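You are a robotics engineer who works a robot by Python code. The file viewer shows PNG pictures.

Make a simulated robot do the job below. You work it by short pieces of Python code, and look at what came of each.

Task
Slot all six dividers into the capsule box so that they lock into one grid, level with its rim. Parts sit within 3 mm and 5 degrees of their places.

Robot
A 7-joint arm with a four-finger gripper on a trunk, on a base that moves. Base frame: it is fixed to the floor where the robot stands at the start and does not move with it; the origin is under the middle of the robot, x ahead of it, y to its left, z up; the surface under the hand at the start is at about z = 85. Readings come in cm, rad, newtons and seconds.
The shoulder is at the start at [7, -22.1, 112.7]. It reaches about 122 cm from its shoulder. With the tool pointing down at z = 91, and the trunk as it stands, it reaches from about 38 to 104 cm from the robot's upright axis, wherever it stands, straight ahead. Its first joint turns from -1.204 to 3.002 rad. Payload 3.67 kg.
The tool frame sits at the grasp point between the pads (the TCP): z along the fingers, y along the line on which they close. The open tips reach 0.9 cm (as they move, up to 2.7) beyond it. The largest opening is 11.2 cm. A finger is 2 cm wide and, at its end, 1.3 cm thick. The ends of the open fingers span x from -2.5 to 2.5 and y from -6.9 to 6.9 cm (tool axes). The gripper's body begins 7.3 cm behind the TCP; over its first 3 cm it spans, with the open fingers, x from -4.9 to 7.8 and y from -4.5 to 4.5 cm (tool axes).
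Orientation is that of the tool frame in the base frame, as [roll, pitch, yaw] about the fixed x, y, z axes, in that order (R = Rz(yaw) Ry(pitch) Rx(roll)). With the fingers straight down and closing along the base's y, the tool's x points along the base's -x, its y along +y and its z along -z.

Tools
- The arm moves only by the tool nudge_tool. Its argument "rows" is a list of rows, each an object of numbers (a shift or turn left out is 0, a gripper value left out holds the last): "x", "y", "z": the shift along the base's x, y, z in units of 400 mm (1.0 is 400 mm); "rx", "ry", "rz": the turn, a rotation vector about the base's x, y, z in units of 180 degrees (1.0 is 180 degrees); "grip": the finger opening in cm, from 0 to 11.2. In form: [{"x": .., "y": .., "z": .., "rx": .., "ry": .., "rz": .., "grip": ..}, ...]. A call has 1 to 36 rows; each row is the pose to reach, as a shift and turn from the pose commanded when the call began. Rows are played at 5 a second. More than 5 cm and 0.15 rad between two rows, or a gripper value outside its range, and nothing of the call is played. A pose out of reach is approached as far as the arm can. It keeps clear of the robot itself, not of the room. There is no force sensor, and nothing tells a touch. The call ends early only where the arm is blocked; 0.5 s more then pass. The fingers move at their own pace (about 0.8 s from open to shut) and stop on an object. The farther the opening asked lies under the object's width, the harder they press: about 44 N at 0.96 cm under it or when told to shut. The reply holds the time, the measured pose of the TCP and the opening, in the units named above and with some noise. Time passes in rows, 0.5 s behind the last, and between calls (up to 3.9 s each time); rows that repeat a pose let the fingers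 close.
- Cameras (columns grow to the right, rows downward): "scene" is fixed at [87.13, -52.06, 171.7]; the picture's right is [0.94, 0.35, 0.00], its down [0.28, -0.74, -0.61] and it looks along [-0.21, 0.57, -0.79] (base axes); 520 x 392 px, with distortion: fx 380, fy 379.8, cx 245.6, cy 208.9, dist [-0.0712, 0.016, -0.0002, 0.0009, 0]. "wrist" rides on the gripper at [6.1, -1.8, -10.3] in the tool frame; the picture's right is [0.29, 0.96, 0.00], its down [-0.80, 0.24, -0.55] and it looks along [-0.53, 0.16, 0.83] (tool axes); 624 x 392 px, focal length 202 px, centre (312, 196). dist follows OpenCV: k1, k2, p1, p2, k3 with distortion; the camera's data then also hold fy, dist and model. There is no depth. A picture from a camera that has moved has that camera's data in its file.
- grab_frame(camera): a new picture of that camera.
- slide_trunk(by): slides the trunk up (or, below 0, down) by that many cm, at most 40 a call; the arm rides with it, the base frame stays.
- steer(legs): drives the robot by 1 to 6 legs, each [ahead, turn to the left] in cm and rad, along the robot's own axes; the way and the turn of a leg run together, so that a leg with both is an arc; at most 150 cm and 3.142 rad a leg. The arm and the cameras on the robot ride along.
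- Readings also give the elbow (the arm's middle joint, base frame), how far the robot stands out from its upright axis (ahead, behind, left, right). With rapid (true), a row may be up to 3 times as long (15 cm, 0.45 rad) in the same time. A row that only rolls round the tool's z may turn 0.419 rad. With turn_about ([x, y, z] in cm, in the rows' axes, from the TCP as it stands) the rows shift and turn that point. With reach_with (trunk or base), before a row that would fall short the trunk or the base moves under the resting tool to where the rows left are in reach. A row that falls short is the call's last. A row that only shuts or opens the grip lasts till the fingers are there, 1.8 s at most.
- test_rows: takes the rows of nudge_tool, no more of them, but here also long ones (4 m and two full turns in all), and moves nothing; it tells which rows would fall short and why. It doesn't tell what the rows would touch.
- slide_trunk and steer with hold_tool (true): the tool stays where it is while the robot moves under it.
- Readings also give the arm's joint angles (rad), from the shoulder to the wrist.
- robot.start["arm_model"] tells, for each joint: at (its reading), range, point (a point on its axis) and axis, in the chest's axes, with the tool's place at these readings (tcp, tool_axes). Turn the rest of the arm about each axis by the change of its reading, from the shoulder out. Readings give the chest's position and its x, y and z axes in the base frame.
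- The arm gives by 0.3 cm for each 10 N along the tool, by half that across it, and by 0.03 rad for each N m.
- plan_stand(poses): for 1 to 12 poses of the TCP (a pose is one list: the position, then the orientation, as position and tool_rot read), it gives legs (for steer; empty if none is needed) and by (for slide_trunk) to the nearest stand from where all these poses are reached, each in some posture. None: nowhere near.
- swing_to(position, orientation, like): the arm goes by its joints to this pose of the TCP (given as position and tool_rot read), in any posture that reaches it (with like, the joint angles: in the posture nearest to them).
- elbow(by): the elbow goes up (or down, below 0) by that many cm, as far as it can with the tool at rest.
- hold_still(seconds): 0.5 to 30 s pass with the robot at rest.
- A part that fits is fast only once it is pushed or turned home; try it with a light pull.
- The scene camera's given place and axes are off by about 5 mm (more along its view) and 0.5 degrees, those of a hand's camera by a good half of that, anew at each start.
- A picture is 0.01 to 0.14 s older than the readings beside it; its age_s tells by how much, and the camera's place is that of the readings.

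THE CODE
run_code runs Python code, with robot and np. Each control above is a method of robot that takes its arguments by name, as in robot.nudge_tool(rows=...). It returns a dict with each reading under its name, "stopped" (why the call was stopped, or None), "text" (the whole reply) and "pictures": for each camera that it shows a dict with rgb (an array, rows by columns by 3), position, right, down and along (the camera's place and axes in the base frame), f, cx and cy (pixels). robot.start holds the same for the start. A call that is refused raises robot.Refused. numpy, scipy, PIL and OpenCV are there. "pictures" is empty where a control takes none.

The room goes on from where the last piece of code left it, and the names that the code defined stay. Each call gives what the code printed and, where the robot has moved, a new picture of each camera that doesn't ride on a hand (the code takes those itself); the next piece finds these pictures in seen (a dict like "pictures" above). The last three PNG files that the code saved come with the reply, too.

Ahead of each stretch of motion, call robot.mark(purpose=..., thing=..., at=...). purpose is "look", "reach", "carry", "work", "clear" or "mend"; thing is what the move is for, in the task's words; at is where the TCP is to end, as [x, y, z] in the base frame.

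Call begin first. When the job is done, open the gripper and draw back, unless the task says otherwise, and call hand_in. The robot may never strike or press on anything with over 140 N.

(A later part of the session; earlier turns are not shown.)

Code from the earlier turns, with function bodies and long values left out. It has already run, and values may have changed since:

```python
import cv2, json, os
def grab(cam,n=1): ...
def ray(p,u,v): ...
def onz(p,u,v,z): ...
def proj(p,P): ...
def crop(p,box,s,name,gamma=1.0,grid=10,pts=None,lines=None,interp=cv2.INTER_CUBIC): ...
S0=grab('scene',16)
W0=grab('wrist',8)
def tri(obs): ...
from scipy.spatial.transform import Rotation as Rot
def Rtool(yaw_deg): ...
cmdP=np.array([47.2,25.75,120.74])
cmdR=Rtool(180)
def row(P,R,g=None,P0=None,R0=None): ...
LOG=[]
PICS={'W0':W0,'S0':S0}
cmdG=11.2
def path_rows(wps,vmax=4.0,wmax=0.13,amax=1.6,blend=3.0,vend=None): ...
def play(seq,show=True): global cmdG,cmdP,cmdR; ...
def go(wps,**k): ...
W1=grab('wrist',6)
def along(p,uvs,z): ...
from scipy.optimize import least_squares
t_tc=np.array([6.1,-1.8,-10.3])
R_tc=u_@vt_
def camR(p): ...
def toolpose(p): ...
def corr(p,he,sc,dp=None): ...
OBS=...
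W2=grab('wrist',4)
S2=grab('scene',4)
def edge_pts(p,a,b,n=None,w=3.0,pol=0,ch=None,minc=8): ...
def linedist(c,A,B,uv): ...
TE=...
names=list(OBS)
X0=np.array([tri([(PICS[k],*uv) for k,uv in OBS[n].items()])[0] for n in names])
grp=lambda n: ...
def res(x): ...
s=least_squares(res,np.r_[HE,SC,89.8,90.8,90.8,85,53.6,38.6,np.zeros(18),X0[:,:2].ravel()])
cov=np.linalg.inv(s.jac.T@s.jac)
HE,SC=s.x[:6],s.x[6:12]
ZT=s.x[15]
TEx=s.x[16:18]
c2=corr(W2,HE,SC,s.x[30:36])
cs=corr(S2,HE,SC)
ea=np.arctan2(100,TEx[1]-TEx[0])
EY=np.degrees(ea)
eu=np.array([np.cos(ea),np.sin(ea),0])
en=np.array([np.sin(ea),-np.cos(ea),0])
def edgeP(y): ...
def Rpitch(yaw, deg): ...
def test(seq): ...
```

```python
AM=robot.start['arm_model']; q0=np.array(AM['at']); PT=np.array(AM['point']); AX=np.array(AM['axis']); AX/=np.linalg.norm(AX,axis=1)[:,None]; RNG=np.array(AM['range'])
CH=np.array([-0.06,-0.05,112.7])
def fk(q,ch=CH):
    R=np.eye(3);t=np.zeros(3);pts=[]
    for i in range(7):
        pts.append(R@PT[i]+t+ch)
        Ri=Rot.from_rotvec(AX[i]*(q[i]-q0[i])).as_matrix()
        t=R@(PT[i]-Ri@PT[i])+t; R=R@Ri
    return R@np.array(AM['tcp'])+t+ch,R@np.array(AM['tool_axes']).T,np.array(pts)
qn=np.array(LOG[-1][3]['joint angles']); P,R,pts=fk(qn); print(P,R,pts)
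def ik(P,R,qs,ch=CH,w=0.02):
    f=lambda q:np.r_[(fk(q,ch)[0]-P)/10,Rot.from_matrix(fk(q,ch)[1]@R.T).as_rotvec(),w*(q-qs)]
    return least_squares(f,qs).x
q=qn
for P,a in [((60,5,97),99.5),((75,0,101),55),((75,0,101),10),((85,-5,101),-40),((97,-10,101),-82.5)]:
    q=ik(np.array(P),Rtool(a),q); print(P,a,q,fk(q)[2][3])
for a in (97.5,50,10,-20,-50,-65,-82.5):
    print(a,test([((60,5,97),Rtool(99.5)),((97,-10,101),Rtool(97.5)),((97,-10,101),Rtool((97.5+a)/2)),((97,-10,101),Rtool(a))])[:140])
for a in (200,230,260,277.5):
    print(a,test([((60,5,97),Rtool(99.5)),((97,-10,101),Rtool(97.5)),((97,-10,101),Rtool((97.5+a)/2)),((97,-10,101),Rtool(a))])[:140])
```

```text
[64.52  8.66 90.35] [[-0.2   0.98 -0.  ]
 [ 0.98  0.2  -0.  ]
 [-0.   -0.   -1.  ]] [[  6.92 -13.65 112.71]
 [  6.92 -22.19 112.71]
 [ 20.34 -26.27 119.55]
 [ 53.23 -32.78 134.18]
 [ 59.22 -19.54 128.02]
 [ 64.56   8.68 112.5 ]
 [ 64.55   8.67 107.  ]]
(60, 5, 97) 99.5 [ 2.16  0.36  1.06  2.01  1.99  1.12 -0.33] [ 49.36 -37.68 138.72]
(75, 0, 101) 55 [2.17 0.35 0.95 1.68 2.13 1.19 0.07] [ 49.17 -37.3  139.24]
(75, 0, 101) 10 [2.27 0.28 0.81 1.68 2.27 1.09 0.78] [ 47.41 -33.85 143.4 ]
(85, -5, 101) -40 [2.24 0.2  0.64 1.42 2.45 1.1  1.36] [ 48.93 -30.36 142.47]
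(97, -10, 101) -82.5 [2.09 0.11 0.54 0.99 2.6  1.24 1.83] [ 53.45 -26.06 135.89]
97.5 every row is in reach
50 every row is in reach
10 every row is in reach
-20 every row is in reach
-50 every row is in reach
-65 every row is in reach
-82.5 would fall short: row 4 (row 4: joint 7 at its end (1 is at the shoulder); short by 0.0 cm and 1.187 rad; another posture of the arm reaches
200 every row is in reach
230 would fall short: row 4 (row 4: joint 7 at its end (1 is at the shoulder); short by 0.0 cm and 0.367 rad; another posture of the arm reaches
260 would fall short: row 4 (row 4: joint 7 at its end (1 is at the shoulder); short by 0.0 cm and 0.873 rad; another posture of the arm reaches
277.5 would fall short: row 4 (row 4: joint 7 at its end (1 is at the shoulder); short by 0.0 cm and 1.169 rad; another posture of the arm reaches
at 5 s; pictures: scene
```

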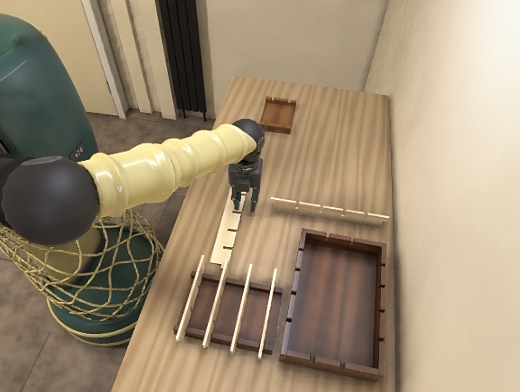

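```python
def rows_of(seq):
    out=[];prev=np.zeros(3)
    for s_ in seq:
        o=row(*s_); v=np.array([o['rx'],o['ry'],o['rz']]); n=np.linalg.norm(v)
        if n>1e-6:
            alt=v*(1-2/n)
            if np.linalg.norm(alt-prev)<np.linalg.norm(v-prev): v=alt
        o['rx'],o['ry'],o['rz']=map(float,v); prev=v; out.append(o)
    return out
def test(seq): return robot.test_rows(rows=rows_of(seq))['text']
print(test([((61.8,3.4,88),Rtool(99.5)),((60,5,97),Rtool(99.5)),((75,0,101),Rtool(10)),((97,-10,101),Rtool(-82.5)),((97,-10,91),Rtool(-82.5))]))
for y in (-25,-15,-5,5,15,25):
  for pit in (90,75,60):
    E=edgeP(y); Rg=Rpitch(EY-180,pit); zax=Rg[:,2]
    G=E-en*2.6+[0,0,0.3]
    seq=[((61.8,3.4,88),Rtool(99.5)),((60,5,97),Rtool(99.5)),(E+[0,0,9],Rtool(10)),(E+[0,0,6],Rtool(EY-180)),(E+[0,0,3],Rtool(EY-180)),(E-en*4+[0,0,6],Rpitch(EY-180,30)),(G-zax*3,Rg),(G,Rg),(G+en*6+[0,0,12],Rpitch(EY-180,35)),((70,5,102),Rtool(-82.5)),((97,-10,101),Rtool(-82.5))]
    print(y,pit,test(seq)[:150])
```

```text
every row is in reach
-25 90 would fall short: row 6, 7, 8, 9 (row 6: joint 4 at its end (1 is at the shoulder); short by 3.1 cm and 0.471 rad; another posture of the arm reaches 
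-25 75 would fall short: row 6, 7, 8, 9 (row 6: joint 4 at its end (1 is at the shoulder); short by 3.1 cm and 0.471 rad; another posture of the arm reaches 
-25 60 would fall short: row 6, 7, 8, 9 (row 6: joint 4 at its end (1 is at the shoulder); short by 3.1 cm and 0.471 rad; another posture of the arm reaches 
-15 90 would fall short: row 6, 7, 8, 9, 10 (row 6: joint 4, 7 at its end (1 is at the shoulder); short by 3.5 cm and 0.506 rad; another posture of the arm r
-15 75 would fall short: row 6, 7, 8, 9, 10 (row 6: joint 4, 7 at its end (1 is at the shoulder); short by 3.5 cm and 0.506 rad; another posture of the arm r
-15 60 would fall short: row 6, 7, 8, 9, 10 (row 6: joint 4, 7 at its end (1 is at the shoulder); short by 3.5 cm and 0.506 rad; another posture of the arm r
-5 90 would fall short: row 6, 7, 8, 9, 10 (row 6: the arm would meet the robot's body; short by 3.0 cm and 0.471 rad; another posture of the arm reaches th
-5 75 would fall short: row 6, 7, 8, 9, 10 (row 6: the arm would meet the robot's body; short by 3.0 cm and 0.471 rad; another posture of the arm reaches th
-5 60 would fall short: row 6, 7, 8, 9, 10 (row 6: the arm would meet the robot's body; short by 3.0 cm and 0.471 rad; another posture of the arm reaches th
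5 90 would fall short: row 6, 7, 8, 9, 10 (row 6: the arm would meet the robot's body; short by 4.0 cm and 0.628 rad; another posture of the arm reaches th
5 75 would fall short: row 6, 7, 8, 9, 10 (row 6: the arm would meet the robot's body; short by 4.0 cm and 0.628 rad; another posture of the arm reaches th
5 60 would fall short: row 6, 7, 8, 9, 10 (row 6: the arm would meet the robot's body; short by 4.0 cm and 0.628 rad; another posture of the arm reaches th
15 90 would fall short: row 6, 7, 8, 9, 10 (row 6: the arm would meet the robot's body; short by 4.2 cm and 0.646 rad; another posture of the arm reaches th
15 75 would fall short: row 6, 7, 8, 9, 10 (row 6: the arm would meet the robot's body; short by 4.2 cm and 0.646 rad; another posture of the arm reaches th
15 60 would fall short: row 6, 7, 8, 9, 10 (row 6: the arm would meet the robot's body; short by 4.2 cm and 0.646 rad; another posture of the arm reaches th
25 90 would fall short: row 5, 6, 7, 8, 9, 10 (row 5: the arm would meet the robot's body; short by 0.9 cm and 0.0 rad; another posture of the arm reaches t
25 75 would fall short: row 5, 6, 7, 8, 9, 10 (row 5: the arm would meet the robot's body; short by 0.9 cm and 0.0 rad; another posture of the arm reaches t
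25 60 would fall short: row 5, 6, 7, 8, 9, 10 (row 5: the arm would meet the robot's body; short by 0.9 cm and 0.0 rad; another posture of the arm reaches t
at 5 s; pictures: scene
```

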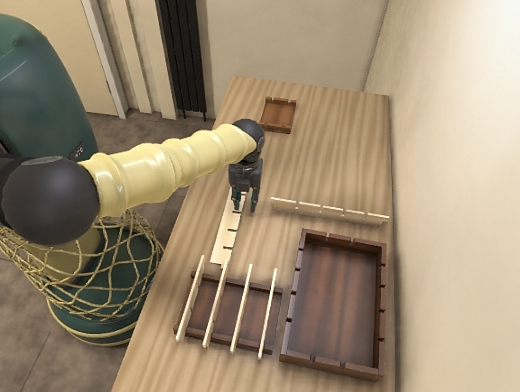

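```python
crop(W0,(190,100,250,210),9,'a.png',0.7)
crop(W0,(365,160,480,290),8,'b.png',0.8)
crop(W1,(265,110,400,260),8,'c.png',0.7)
```

```text
at 5 s; pictures: a.png, b.png, c.png
```

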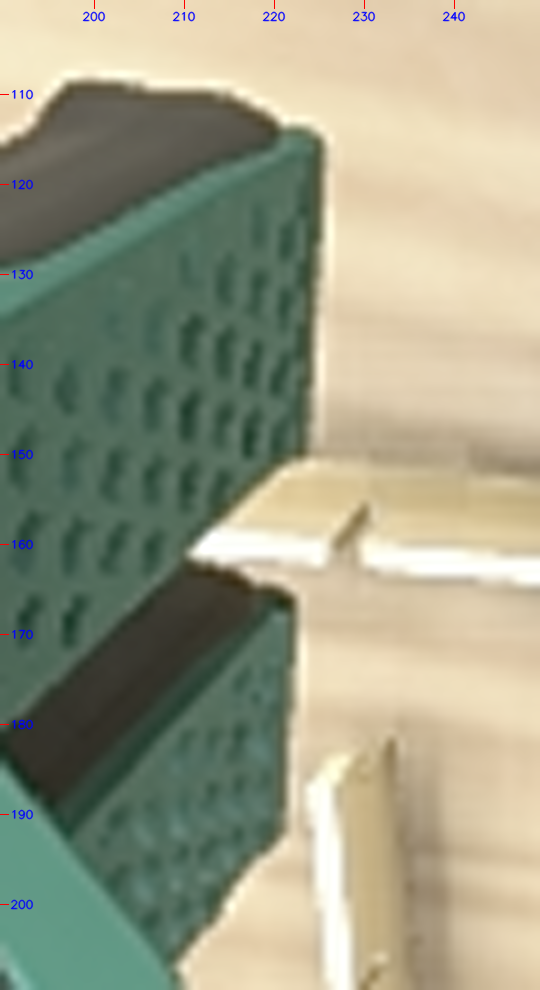

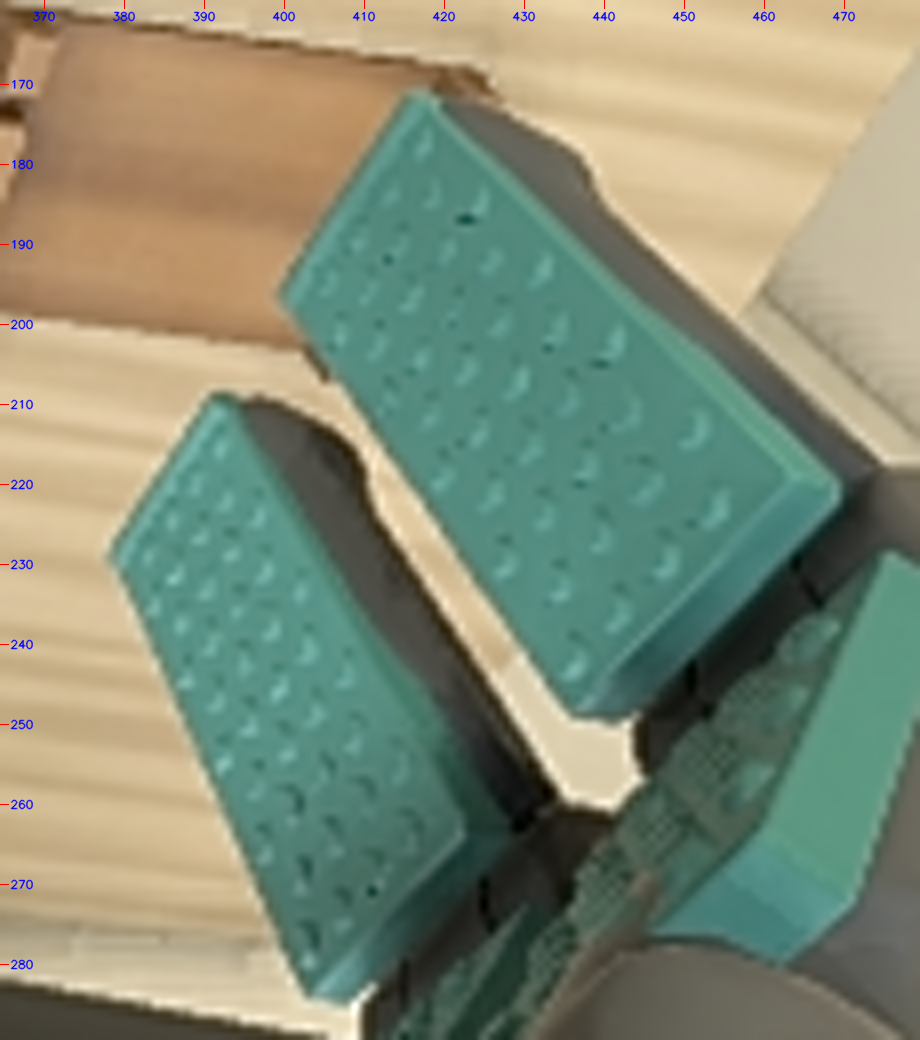

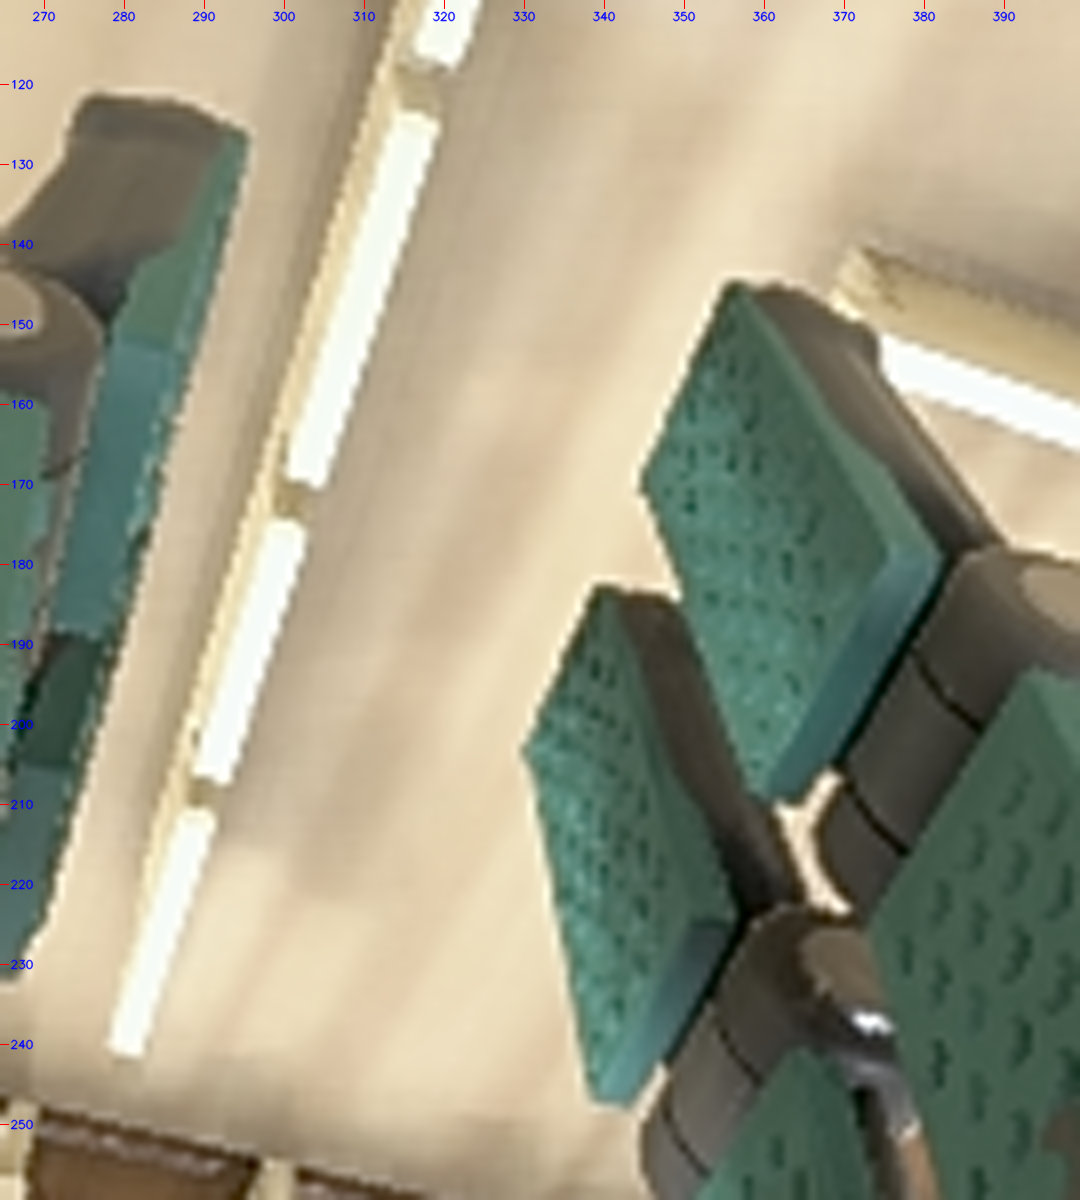

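```python
def camtool(he):
    R=R_tc@Rot.from_rotvec(np.radians(he[3:6])).as_matrix()
    return dict(position=t_tc+he[:3],right=R[:,0],down=R[:,1],along=R[:,2],f=202.1,cx=311.5,cy=195.5)
FT=[(0,-1,[(226,114.3),(224.2,151),(222.8,166),(221.3,192)]),(0,1,[(415.5,170.3),(399,196.3),(390.7,209),(378,229)]),
(1,-1,[(295.6,126.3)]),(1,1,[(355.3,144.7),(344.2,170.3),(338.7,183),(329.5,203.3)]),(2,-1,[(302.3,128.7)]),(2,1,[(349.7,142.7),(338.8,168.5),(333.5,181.3),(324.8,201.8)])]
def fres(he,fp):
    c=camtool(he); xo,xi=fp[:2]; zs=fp[2:5]; ws=fp[5:8]; r=[[(zs[0]-0.9)/0.05,(ws[0]-11.2)/0.05,(ws[1]-4)/0.08,(ws[2]-3)/0.08,(xo-2.45)/0.1]]
    for i,sg,uvs in FT:
        for x,uv in zip((xo,xi,-xi,-xo),uvs): r.append((proj(c,[x,sg*ws[i]/2,zs[i]])[0]-uv)/0.5)
    return np.concatenate(r)
s2=least_squares(lambda x:np.r_[x[:3]/0.3,x[3:6]/0.3,fres(x[:6],x[6:])],np.r_[HE,2.45,0.5,0.9,2.6,2.6,11.2,4,3])
print(s2.x,np.sqrt(np.mean(s2.fun**2)));print(np.sqrt(np.diag(np.linalg.inv(s2.jac.T@s2.jac))))
s3=least_squares(lambda x:np.r_[res(x[8:]),fres(x[8:14],x[:8])],np.r_[s2.x[6:],s.x])
sd=np.sqrt(np.diag(np.linalg.inv(s3.jac.T@s3.jac)))
print(s3.x[:8],'\n',s3.x[8:26],'\n',sd[:26],np.sqrt(np.mean(s3.fun**2)))
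```

```text
[-0.1  -0.23  0.19 -0.02 -0.01  0.02  2.48  0.52  0.89  2.63  2.65 11.19  3.98  3.14] 0.6646924445450858
[0.06 0.06 0.08 0.25 0.25 0.11 0.02 0.01 0.05 0.07 0.07 0.05 0.04 0.03]
[ 2.48  0.52  0.9   2.64  2.65 11.19  3.98  3.14] 
 [-0.11 -0.28  0.2  -0.05  0.19  0.06  0.52 -1.01  0.91 -0.64 -0.07  0.22 89.52 90.72 90.4  84.9  53.06 38.36] 
 [0.02 0.01 0.05 0.07 0.07 0.05 0.04 0.03 0.04 0.03 0.07 0.12 0.1  0.08 0.33 0.33 0.33 0.19 0.18 0.14 0.11 0.12 0.13 0.11 0.14 0.14] 0.672670477762421
at 5 s; pictures: none, as the robot has not moved
```

```python
x=s3.x[8:]; HE,SC,ZT=x[:6],x[6:12],x[15]
for n,xy in zip(names,x[36:].reshape(-1,2)):print(n,xy,end='; ')
c2=corr(W2,HE,SC,x[30:36])
T=np.array([onz(c2,*uv,ZT+0.6) for uv in [(354,0),(329,78),(321.5,100),(301,164),(268,257)]]); Bt=np.array([onz(c2,*uv,ZT+0.6) for uv in [(257.5,0),(229.5,203)]])
a=np.radians(99.5); av=np.array([np.cos(a),np.sin(a),0]); nv=np.array([np.sin(a),-np.cos(a),0])
n1=(onz(c2,289.6,66,ZT+0.6)+onz(c2,286.8,78,ZT+0.6))/2
print('\n',T@nv,Bt@nv,n1@av)
G=nv*((T@nv).mean()+(Bt@nv).mean())/2+av*(n1@av-6.58-3.1); G[2]=87.65; print(G)
def play(seq,show=True):
    global cmdP,cmdR,cmdG
    r=robot.nudge_tool(rows=rows_of(seq))
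    cmdP,cmdR,cmdG=np.array(seq[-1][0]),seq[-1][1],seq[-1][2]
    LOG.append((cmdP.copy(),cmdR.copy(),cmdG,{k:v for k,v in r.items() if k!='pictures'}))
    if show: print(len(seq),'rows; stopped',r['stopped'],'| cmd',cmdP,'yaw',round(np.degrees(np.arctan2(cmdR[1,0],cmdR[0,0])),2),'| pos',r['position'],r['tool_rot'],'w',r['gripper_width'],'t',r['time_s'])
    return r
robot.mark(purpose='mend',thing='fallen long divider',at=G.tolist())
seq=path_rows([(G+[0,0,2.75],Rtool(99.5),7.2),(G,Rtool(99.5),7.2)],vmax=2,amax=0.9,blend=1.2)
seq=[(P,R,7.2) for P,R,g in seq]
for s_ in seq: print(s_[0])
r=play(seq)
W3=grab('wrist',4); S3=grab('scene',4); PICS.update(W3=W3,S3=S3)
P,R=toolpose(W3); print(P,Rot.from_matrix(R).as_euler('xyz',degrees=True))
crop(W3,(0,0,624,392),2.4,'a.png',grid=20)
crop(S3,(190,140,290,280),8,'c.png',1.0)
```

```text
B0 [61.26 25.63]; Bn1 [62.72 18.23]; Bn2 [63.98 11.63]; Bn3 [65.16  5.44]; Bn4 [66.31 -0.27]; B1 [67.5  -6.46]; A0 [71.   11.38]; An1 [78.45 12.51]; An2 [85.02 13.47]; An3 [91.17 14.36]; An4 [96.97 15.18]; A1 [103.23  16.01]; FR [103.59   6.4 ]; NL [ 86.3  -28.76]; NR [107.59 -26.05]; s3b [ 76.23 -31.94]; s4b [ 82.25 -31.11]; s1a [ 61.11 -12.22]; tFR [103.24   6.44]; tNL [ 86.38 -29.11]; tA [72.06 11.91]; 
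 [64.01 64.06 64.06 64.13 63.95] [59.04 59.07] 2.728424307038574
[61.85  3.3  87.65]
[64.29  8.07 90.4 ]
[63.6   6.72 90.4 ]
[62.69  4.94 90.4 ]
[61.9   3.39 89.79]
[61.85  3.3  88.28]
[61.85  3.3  87.65]
6 rows; stopped None | cmd [61.85  3.3  87.65] yaw 99.5 | pos [61.92, 3.24, 87.72] [3.139, -0.004, 1.739] w 7.18 t 6.6
[61.76  3.17 87.6 ] [179.94  -0.15  99.79]
at 7 s; pictures: scene, a.png, c.png
```

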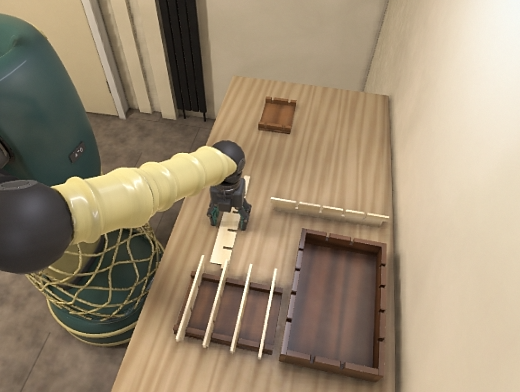

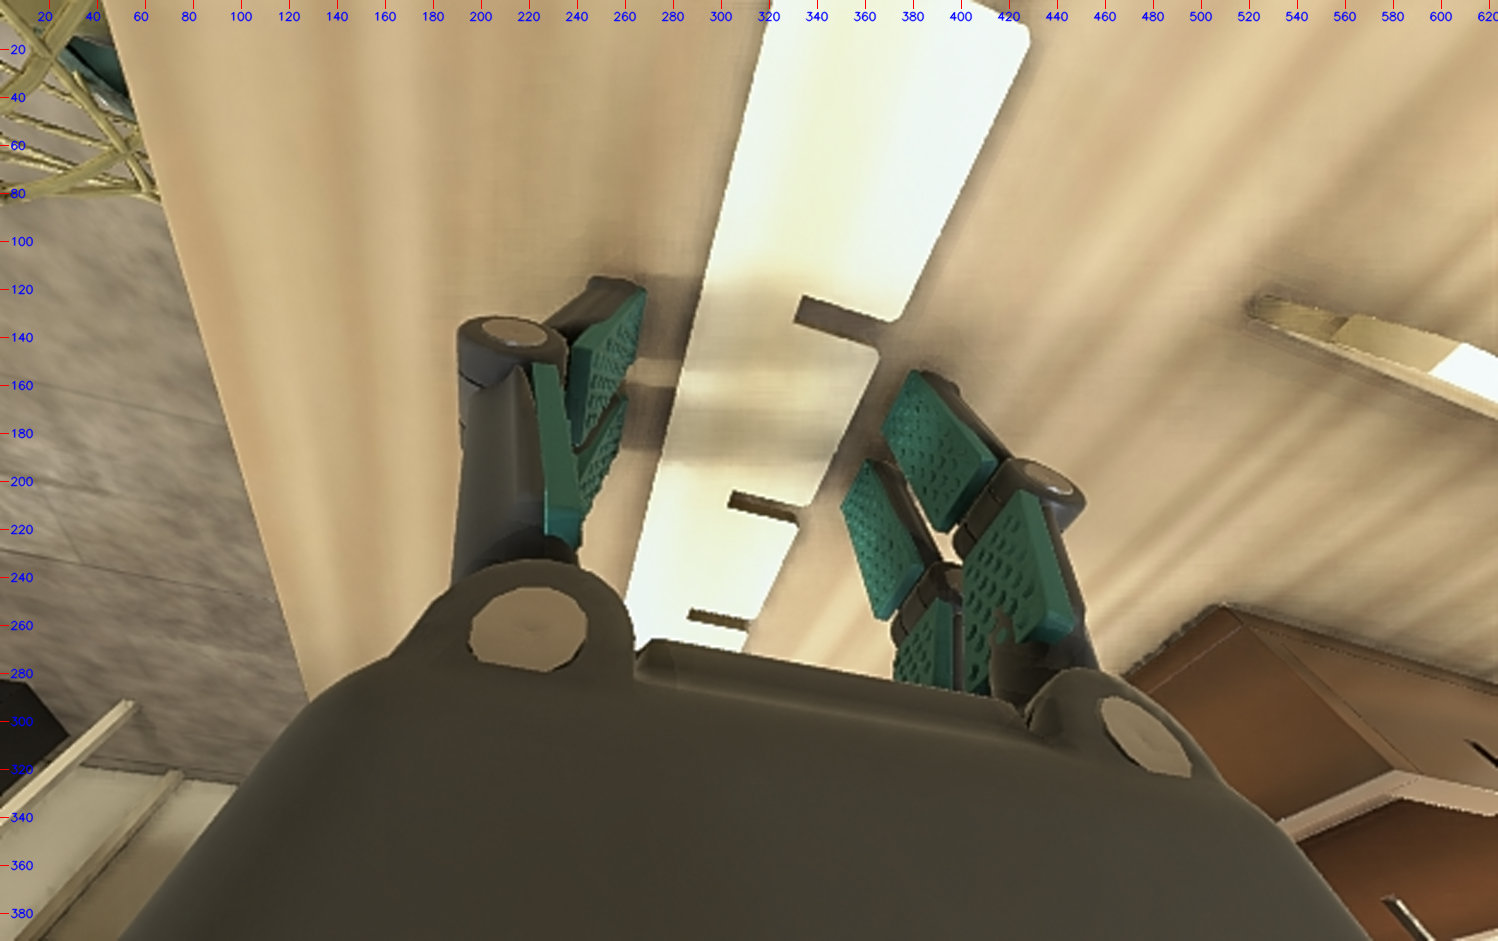

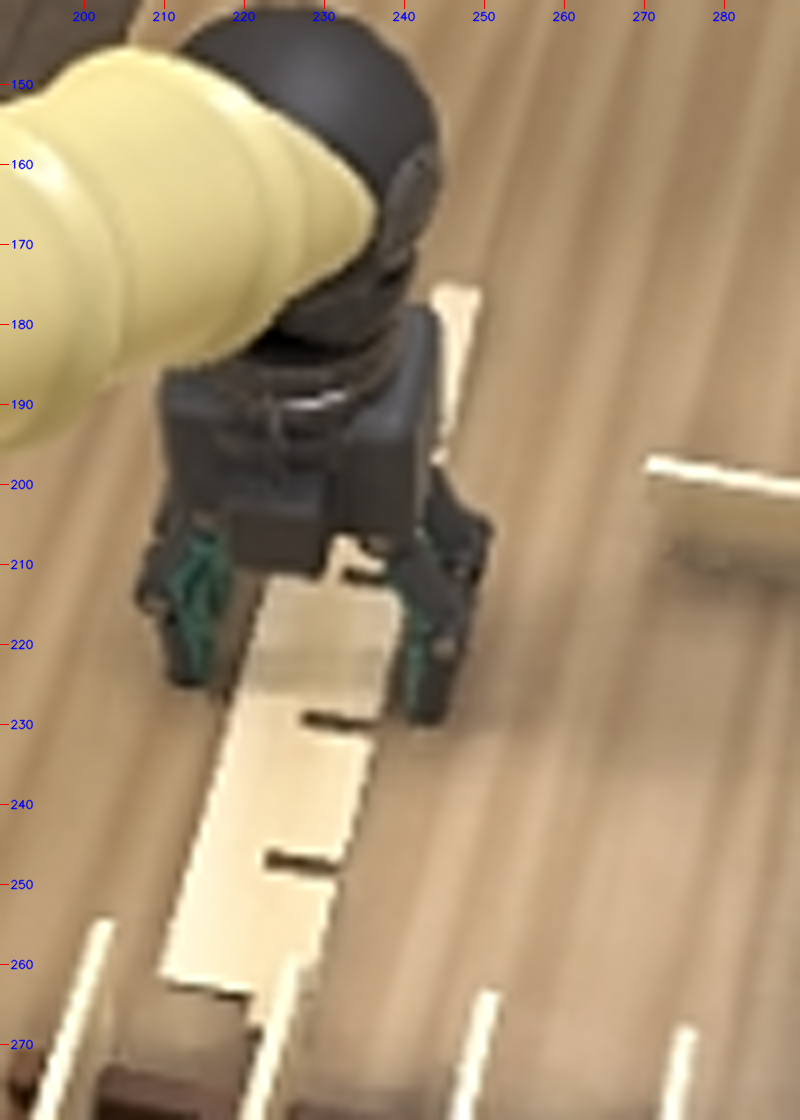

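```python
ct=camtool(HE)
def intool(uv,z=None,y=None):
    o,d=ray(ct,*uv)
    return o+d*((z-o[2])/d[2] if z is not None else (y-o[1])/d[1])
for z in (2.1,):
    print([intool(uv,z) for uv in [(321,2),(259.5,250),(428.5,20),(376,130),(337,209),(334.6,122),(330,133.3),(305.5,204),(302.7,211),(287.8,253),(286,257.5)]])
robot.mark(purpose='mend',thing='fallen long divider',at=(G+av*3+[0,0,6]).tolist())
r=play([(cmdP,cmdR,4.3)])
W3b=grab('wrist',4); PICS.update(W3b=W3b)
crop(W3b,(220,0,460,290),4,'a.png',1.3)
```

```text
[array([ 8.18, -2.26,  2.1 ]), array([-8.68, -2.44,  2.1 ]), array([9.02, 2.67, 2.1 ]), array([3.79, 2.64, 2.1 ]), array([-2.44,  2.52,  2.1 ]), array([3.52, 0.11, 2.1 ]), array([2.82, 0.07, 2.1 ]), array([-2.67,  0.09,  2.1 ]), array([-3.37,  0.07,  2.1 ]), array([-8.36,  0.05,  2.1 ]), array([-9.  ,  0.03,  2.1 ])]
1 rows; stopped None | cmd [61.85  3.3  87.65] yaw 99.5 | pos [61.97, 3.32, 87.61] [3.141, -0.001, 1.731] w 5.0 t 7.3
at 7 s; pictures: scene, a.png
```

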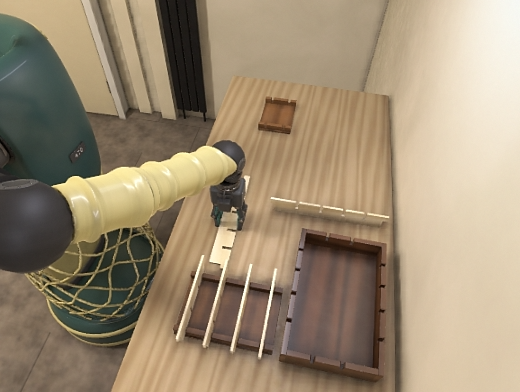

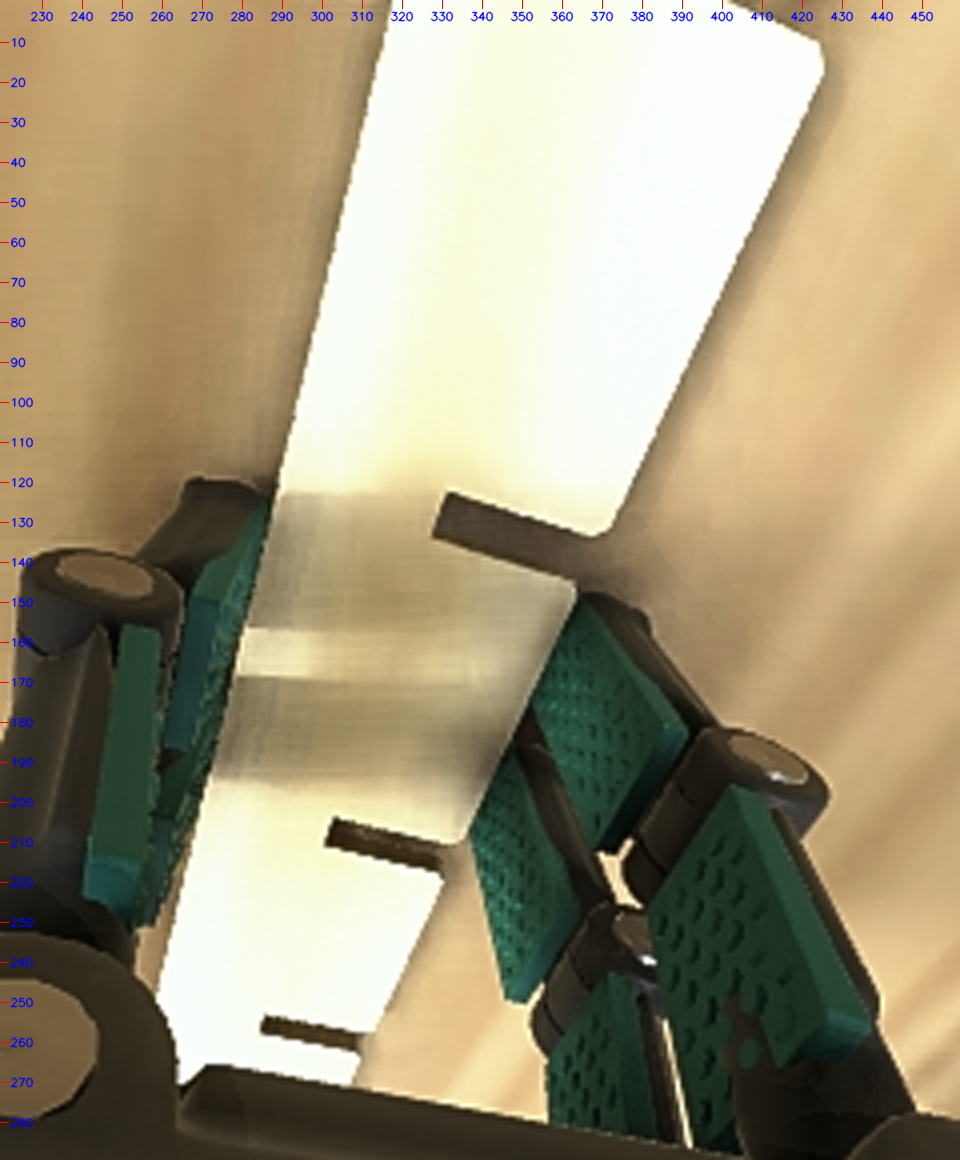

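```python
r=go([(G+av*3.2+[0,0,0.4],Rtool(99.5),4.3),(G+av*3.6+[0,0,8],Rtool(99.5),4.3)],vmax=2.5,amax=0.9,blend=1.2)
W4=grab('wrist',4); S4=grab('scene',4); PICS.update(W4=W4,S4=S4)
crop(W4,(0,0,624,392),2.4,'a.png',grid=20)
crop(W4,(220,0,460,290),4,'b.png',1.3)
```

```text
7 rows; stopped None | cmd [61.26  6.85 95.65] yaw 99.5 | pos [61.33, 6.87, 95.76] [3.139, -0.001, 1.733] w 5.0 t 9.2
at 9 s; pictures: scene, a.png, b.png
```

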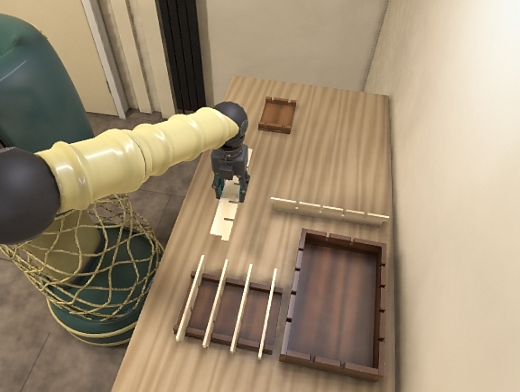

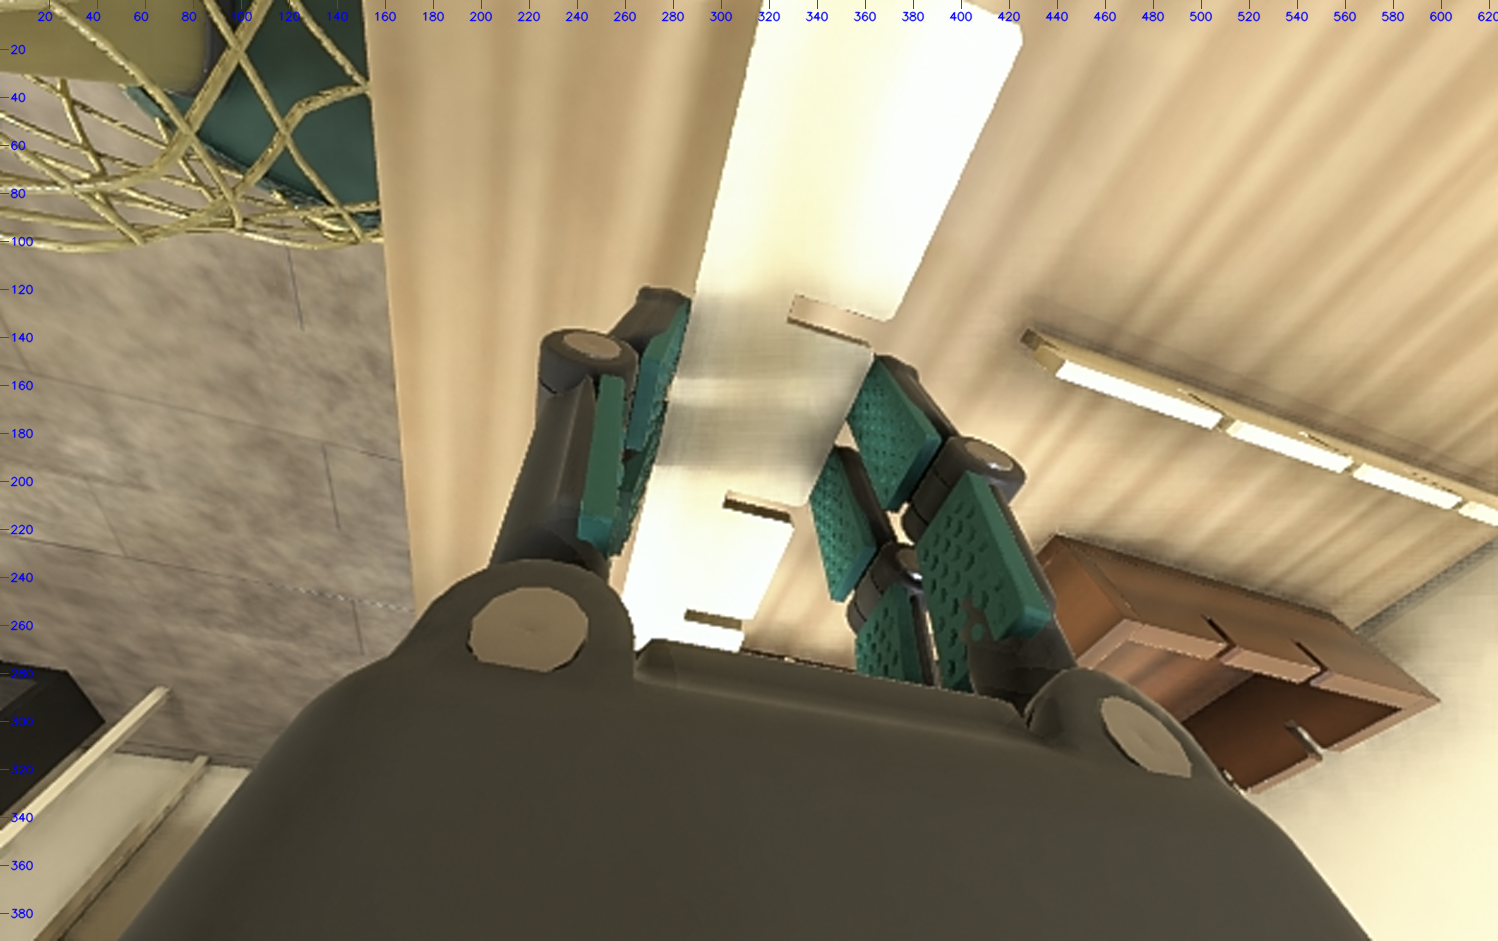

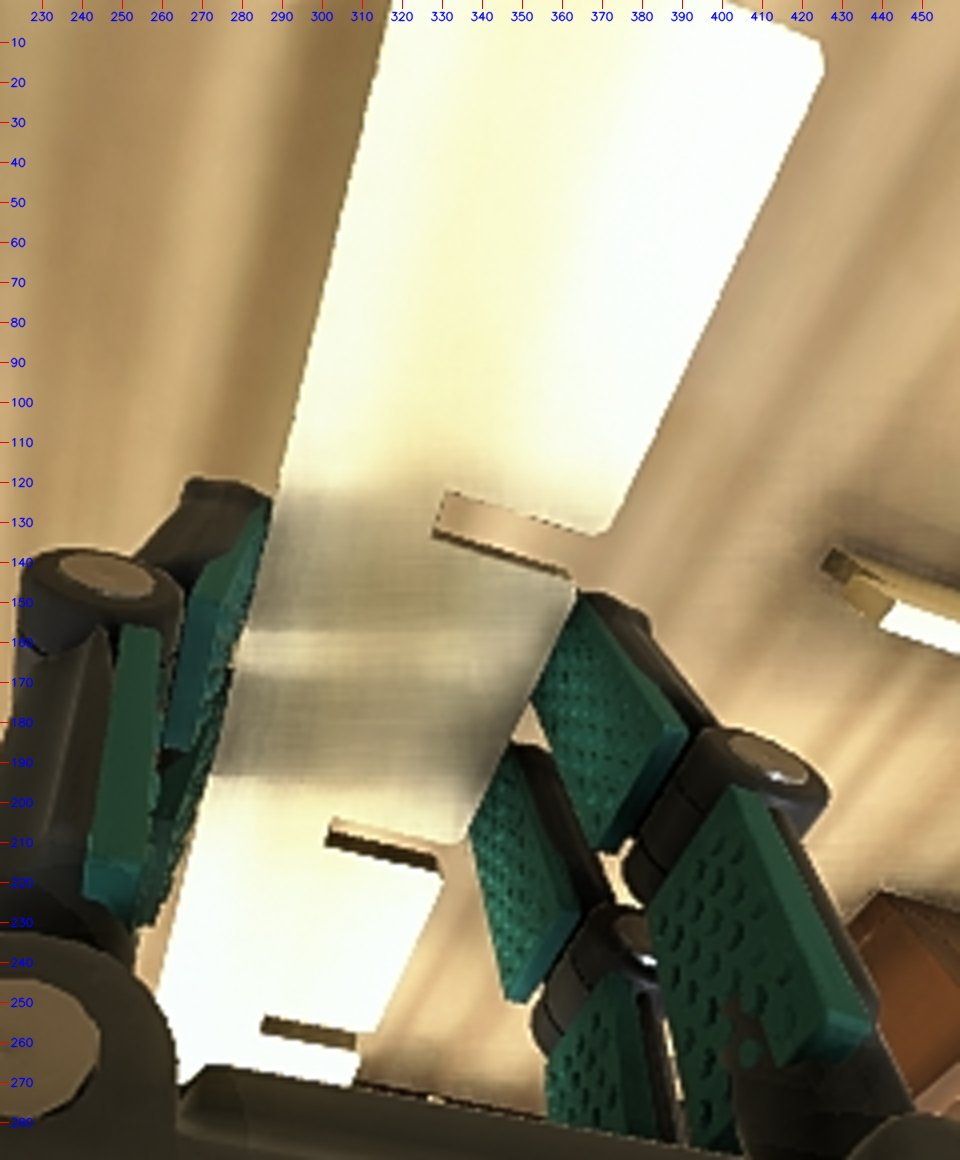

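```python
def path_rows(wps,vmax=4.0,wmax=0.13,amax=1.6,blend=3.0,vend=None,grip_first=False):
    Ps=[cmdP]+[np.array(w[0],float) for w in wps]; Rs=[cmdR]+[w[1] for w in wps]; Gs=[cmdG]+[w[2] for w in wps]
    rv=[np.zeros(3)]
    for R in Rs[1:]:
        v=Rot.from_matrix(R@cmdR.T).as_rotvec(); n=np.linalg.norm(v)
        if n>1e-6:
            alt=v*(1-2*np.pi/n)
            if np.linalg.norm(alt-rv[-1])<np.linalg.norm(v-rv[-1]): v=alt
        rv.append(v)
    k=vmax/wmax
    Q=np.array([np.r_[P,k*r,g] for P,r,g in zip(Ps,rv,Gs)])
    nrm=lambda d:np.maximum(np.linalg.norm(d[...,:3],axis=-1),np.linalg.norm(d[...,3:6],axis=-1))
    pts=[Q[0]]
    for i in range(1,len(Q)-1):
        a,b=Q[i-1]-Q[i],Q[i+1]-Q[i]; la,lb=nrm(a),nrm(b)
        A=Q[i]+a*min(blend/la,0.5); B=Q[i]+b*min(blend/lb,0.5)
        for t in np.linspace(0,1,21): pts.append((1-t)**2*A+2*t*(1-t)*Q[i]+t*t*B)
    pts.append(Q[-1]); pts=np.array(pts)
    s=np.r_[0,np.cumsum(nrm(np.diff(pts,axis=0))+1e-9)]; L=s[-1]
    n=1
    while True:
        i=np.arange(n); v=np.minimum(np.minimum(amax*(i+0.7),(amax if vend is None else vend)*(n-i-0.3)),vmax)
        if v.sum()>=L:break
        n+=1
    ss=np.cumsum(v)*L/v.sum()
    out=[]
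    for x in ss:
        q=np.array([np.interp(x,s,pts[:,j]) for j in range(7)])
        out.append((q[:3],Rot.from_rotvec(q[3:6]/k).as_matrix()@cmdR,float(np.clip(Gs[-1] if grip_first else q[6],0,11.2))))
    return out
BC=np.array([94.95,-11.18,0]); BY=7.3
def uv_(yaw): a=np.radians(yaw); return np.array([np.cos(a),np.sin(a),0]),np.array([-np.sin(a),np.cos(a),0])
bu,bv=uv_(BY)
H=BC-0.8*bu+0.9*bv+[0,0,99]
seq=path_rows([((77,-1.5,99),Rtool(8),4.3),(H,Rtool(BY-90),4.3)],wmax=0.135,amax=1.2)
print(len(seq),test(seq))
robot.mark(purpose='mend',thing='fallen long divider',at=H.tolist())
r=play(seq)
W5=grab('wrist',4); S5=grab('scene',4); PICS.update(W5=W5,S5=S5)
P,R=toolpose(W5); print(P,Rot.from_matrix(R).as_euler('xyz',degrees=True)); print(r['text'])
crop(W5,(0,0,624,392),2.4,'a.png',0.8,grid=20)
crop(S5,(265,150,420,392),6,'b.png',0.8)
```

```text
27 every row is in reach
27 rows; stopped None | cmd [ 94.04 -10.39  99.  ] yaw -82.7 | pos [94.1, -10.29, 98.94] [-3.139, -0.001, -1.443] w 5.0 t 15.0
[ 94.08 -10.22  98.98] [-179.9    -0.21  -82.6 ]
time_s: 15.0
position: [94.1, -10.29, 98.94]
tool_rot: [-3.139, -0.001, -1.443]
gripper_width: 5.0
joint angles: [2.103, 0.194, 0.634, 1.136, 2.454, 1.194, 1.944]
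elbow: [53.06, -30.12, 136.04]
joints allow a turn about the tool's z of: [1.222, -5.061]
trunk travel left (down, up): [-57.5, 26.5]
robot x, y, heading: [0.29, -0.19, 0.001]
stands out: [100.4, 28.0, 30.0, 39.5]
chest position: [0.09, 0.03, 112.73]
chest axes: [[1.0, 0.0, -0.0003], [0.0, 1.0, 0.0002], [0.0003, -0.0002, 1.0]]
at 15 s; pictures: scene, a.png, b.png
```

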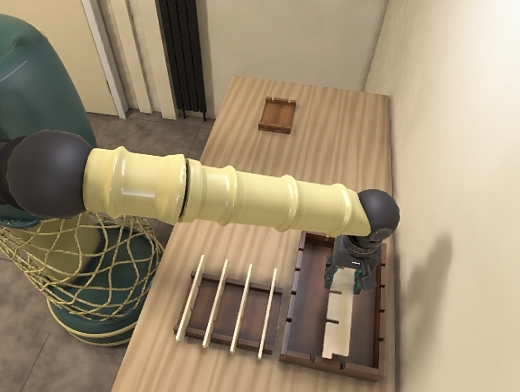

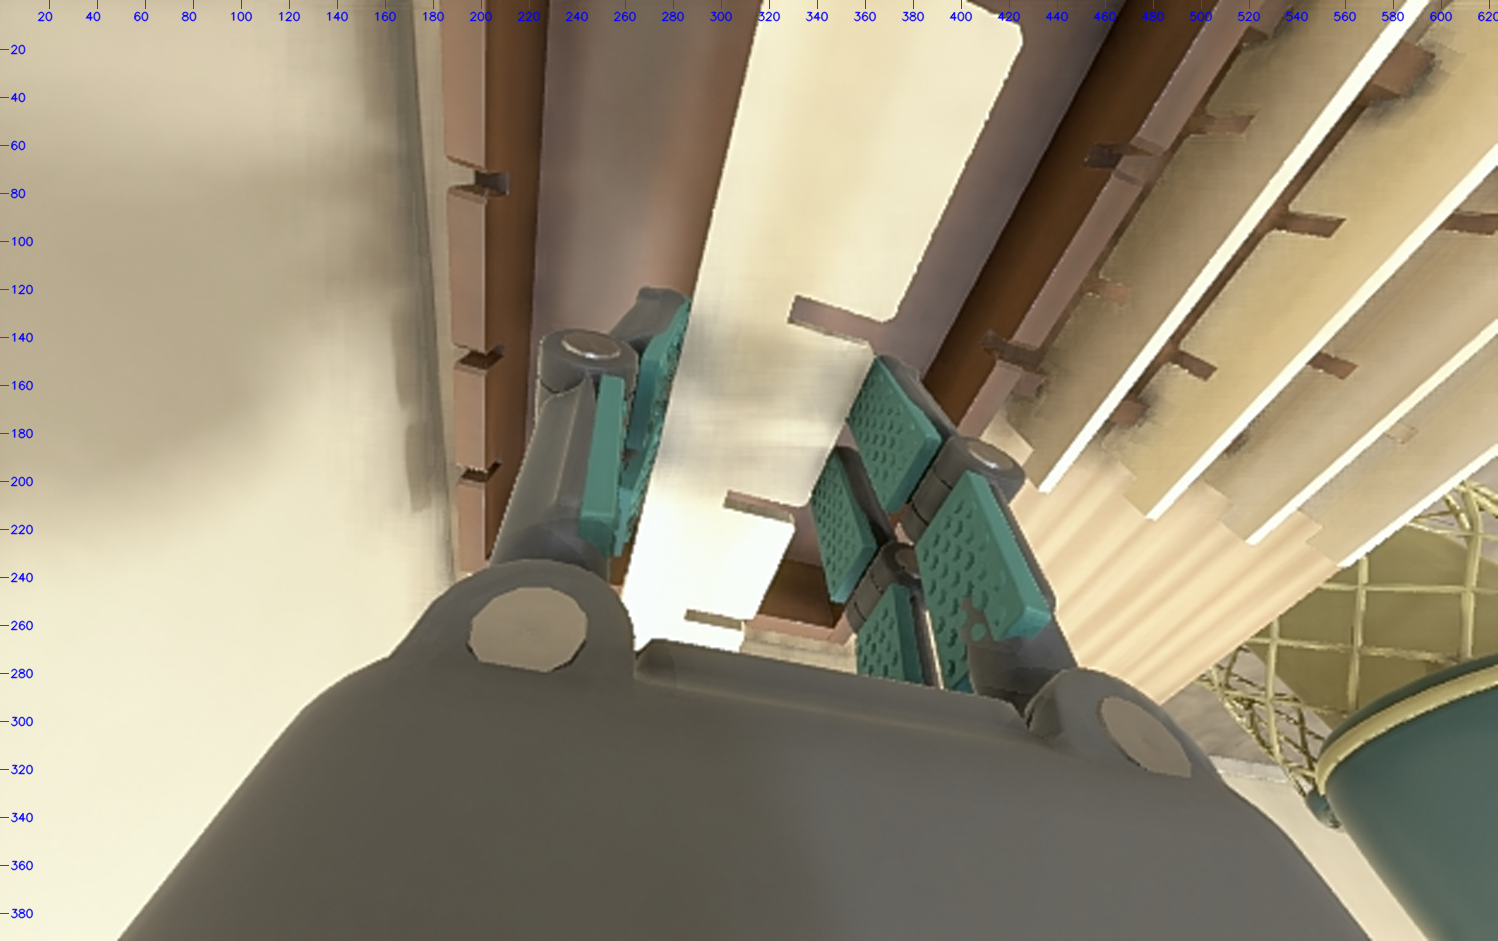

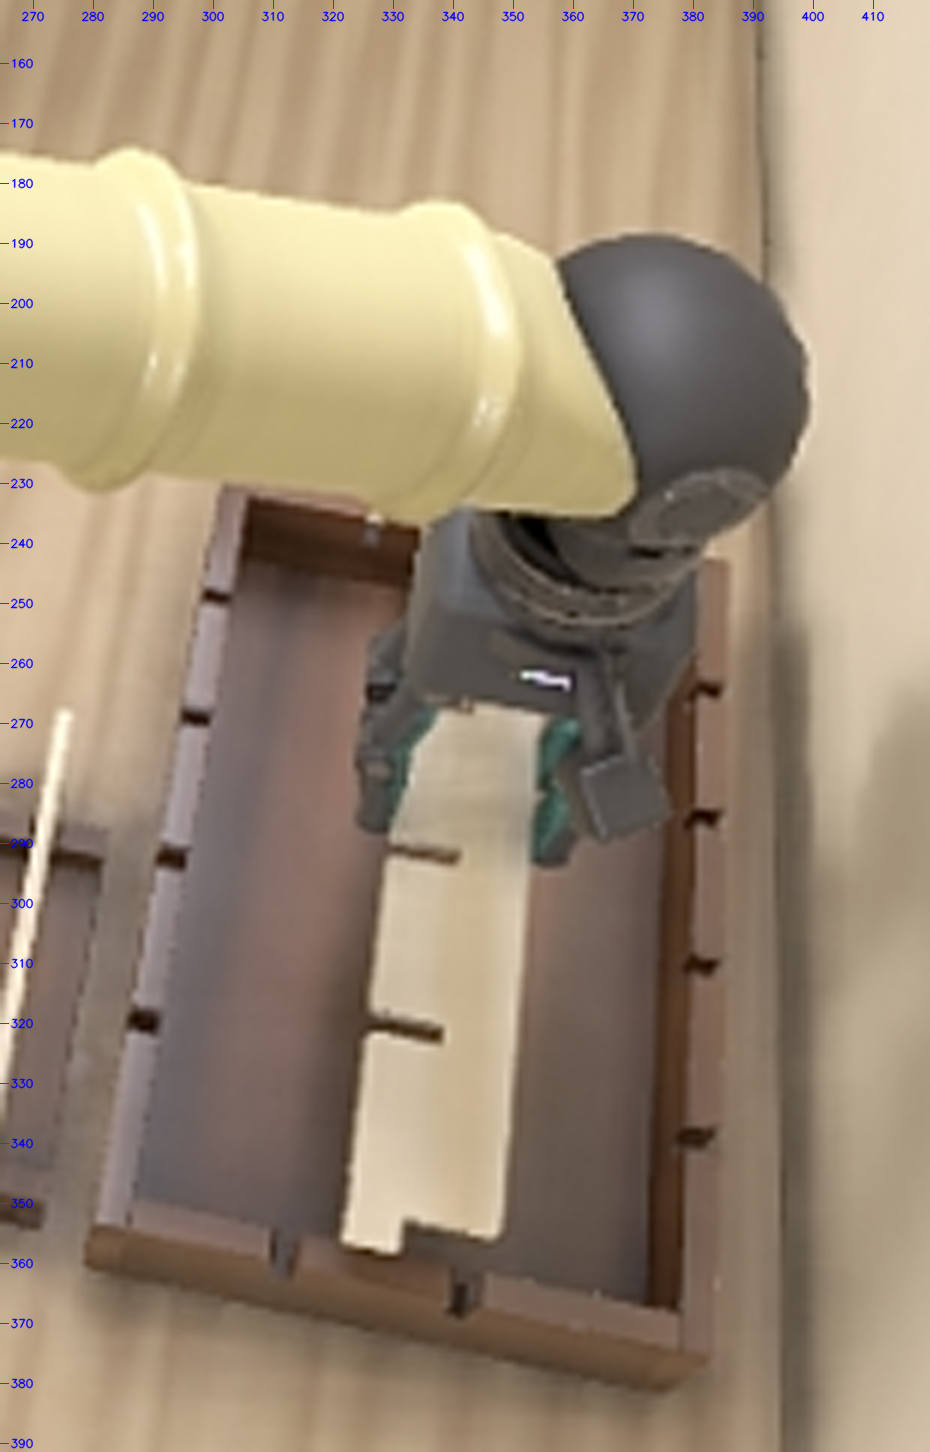

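```python
crop(W5,(170,0,240,130),10,'a.png',0.7)
crop(W5,(170,125,240,250),10,'b.png',0.7)
crop(W5,(385,0,545,190),7,'c.png',0.7)
```

```text
at 15 s; pictures: a.png, b.png, c.png
```

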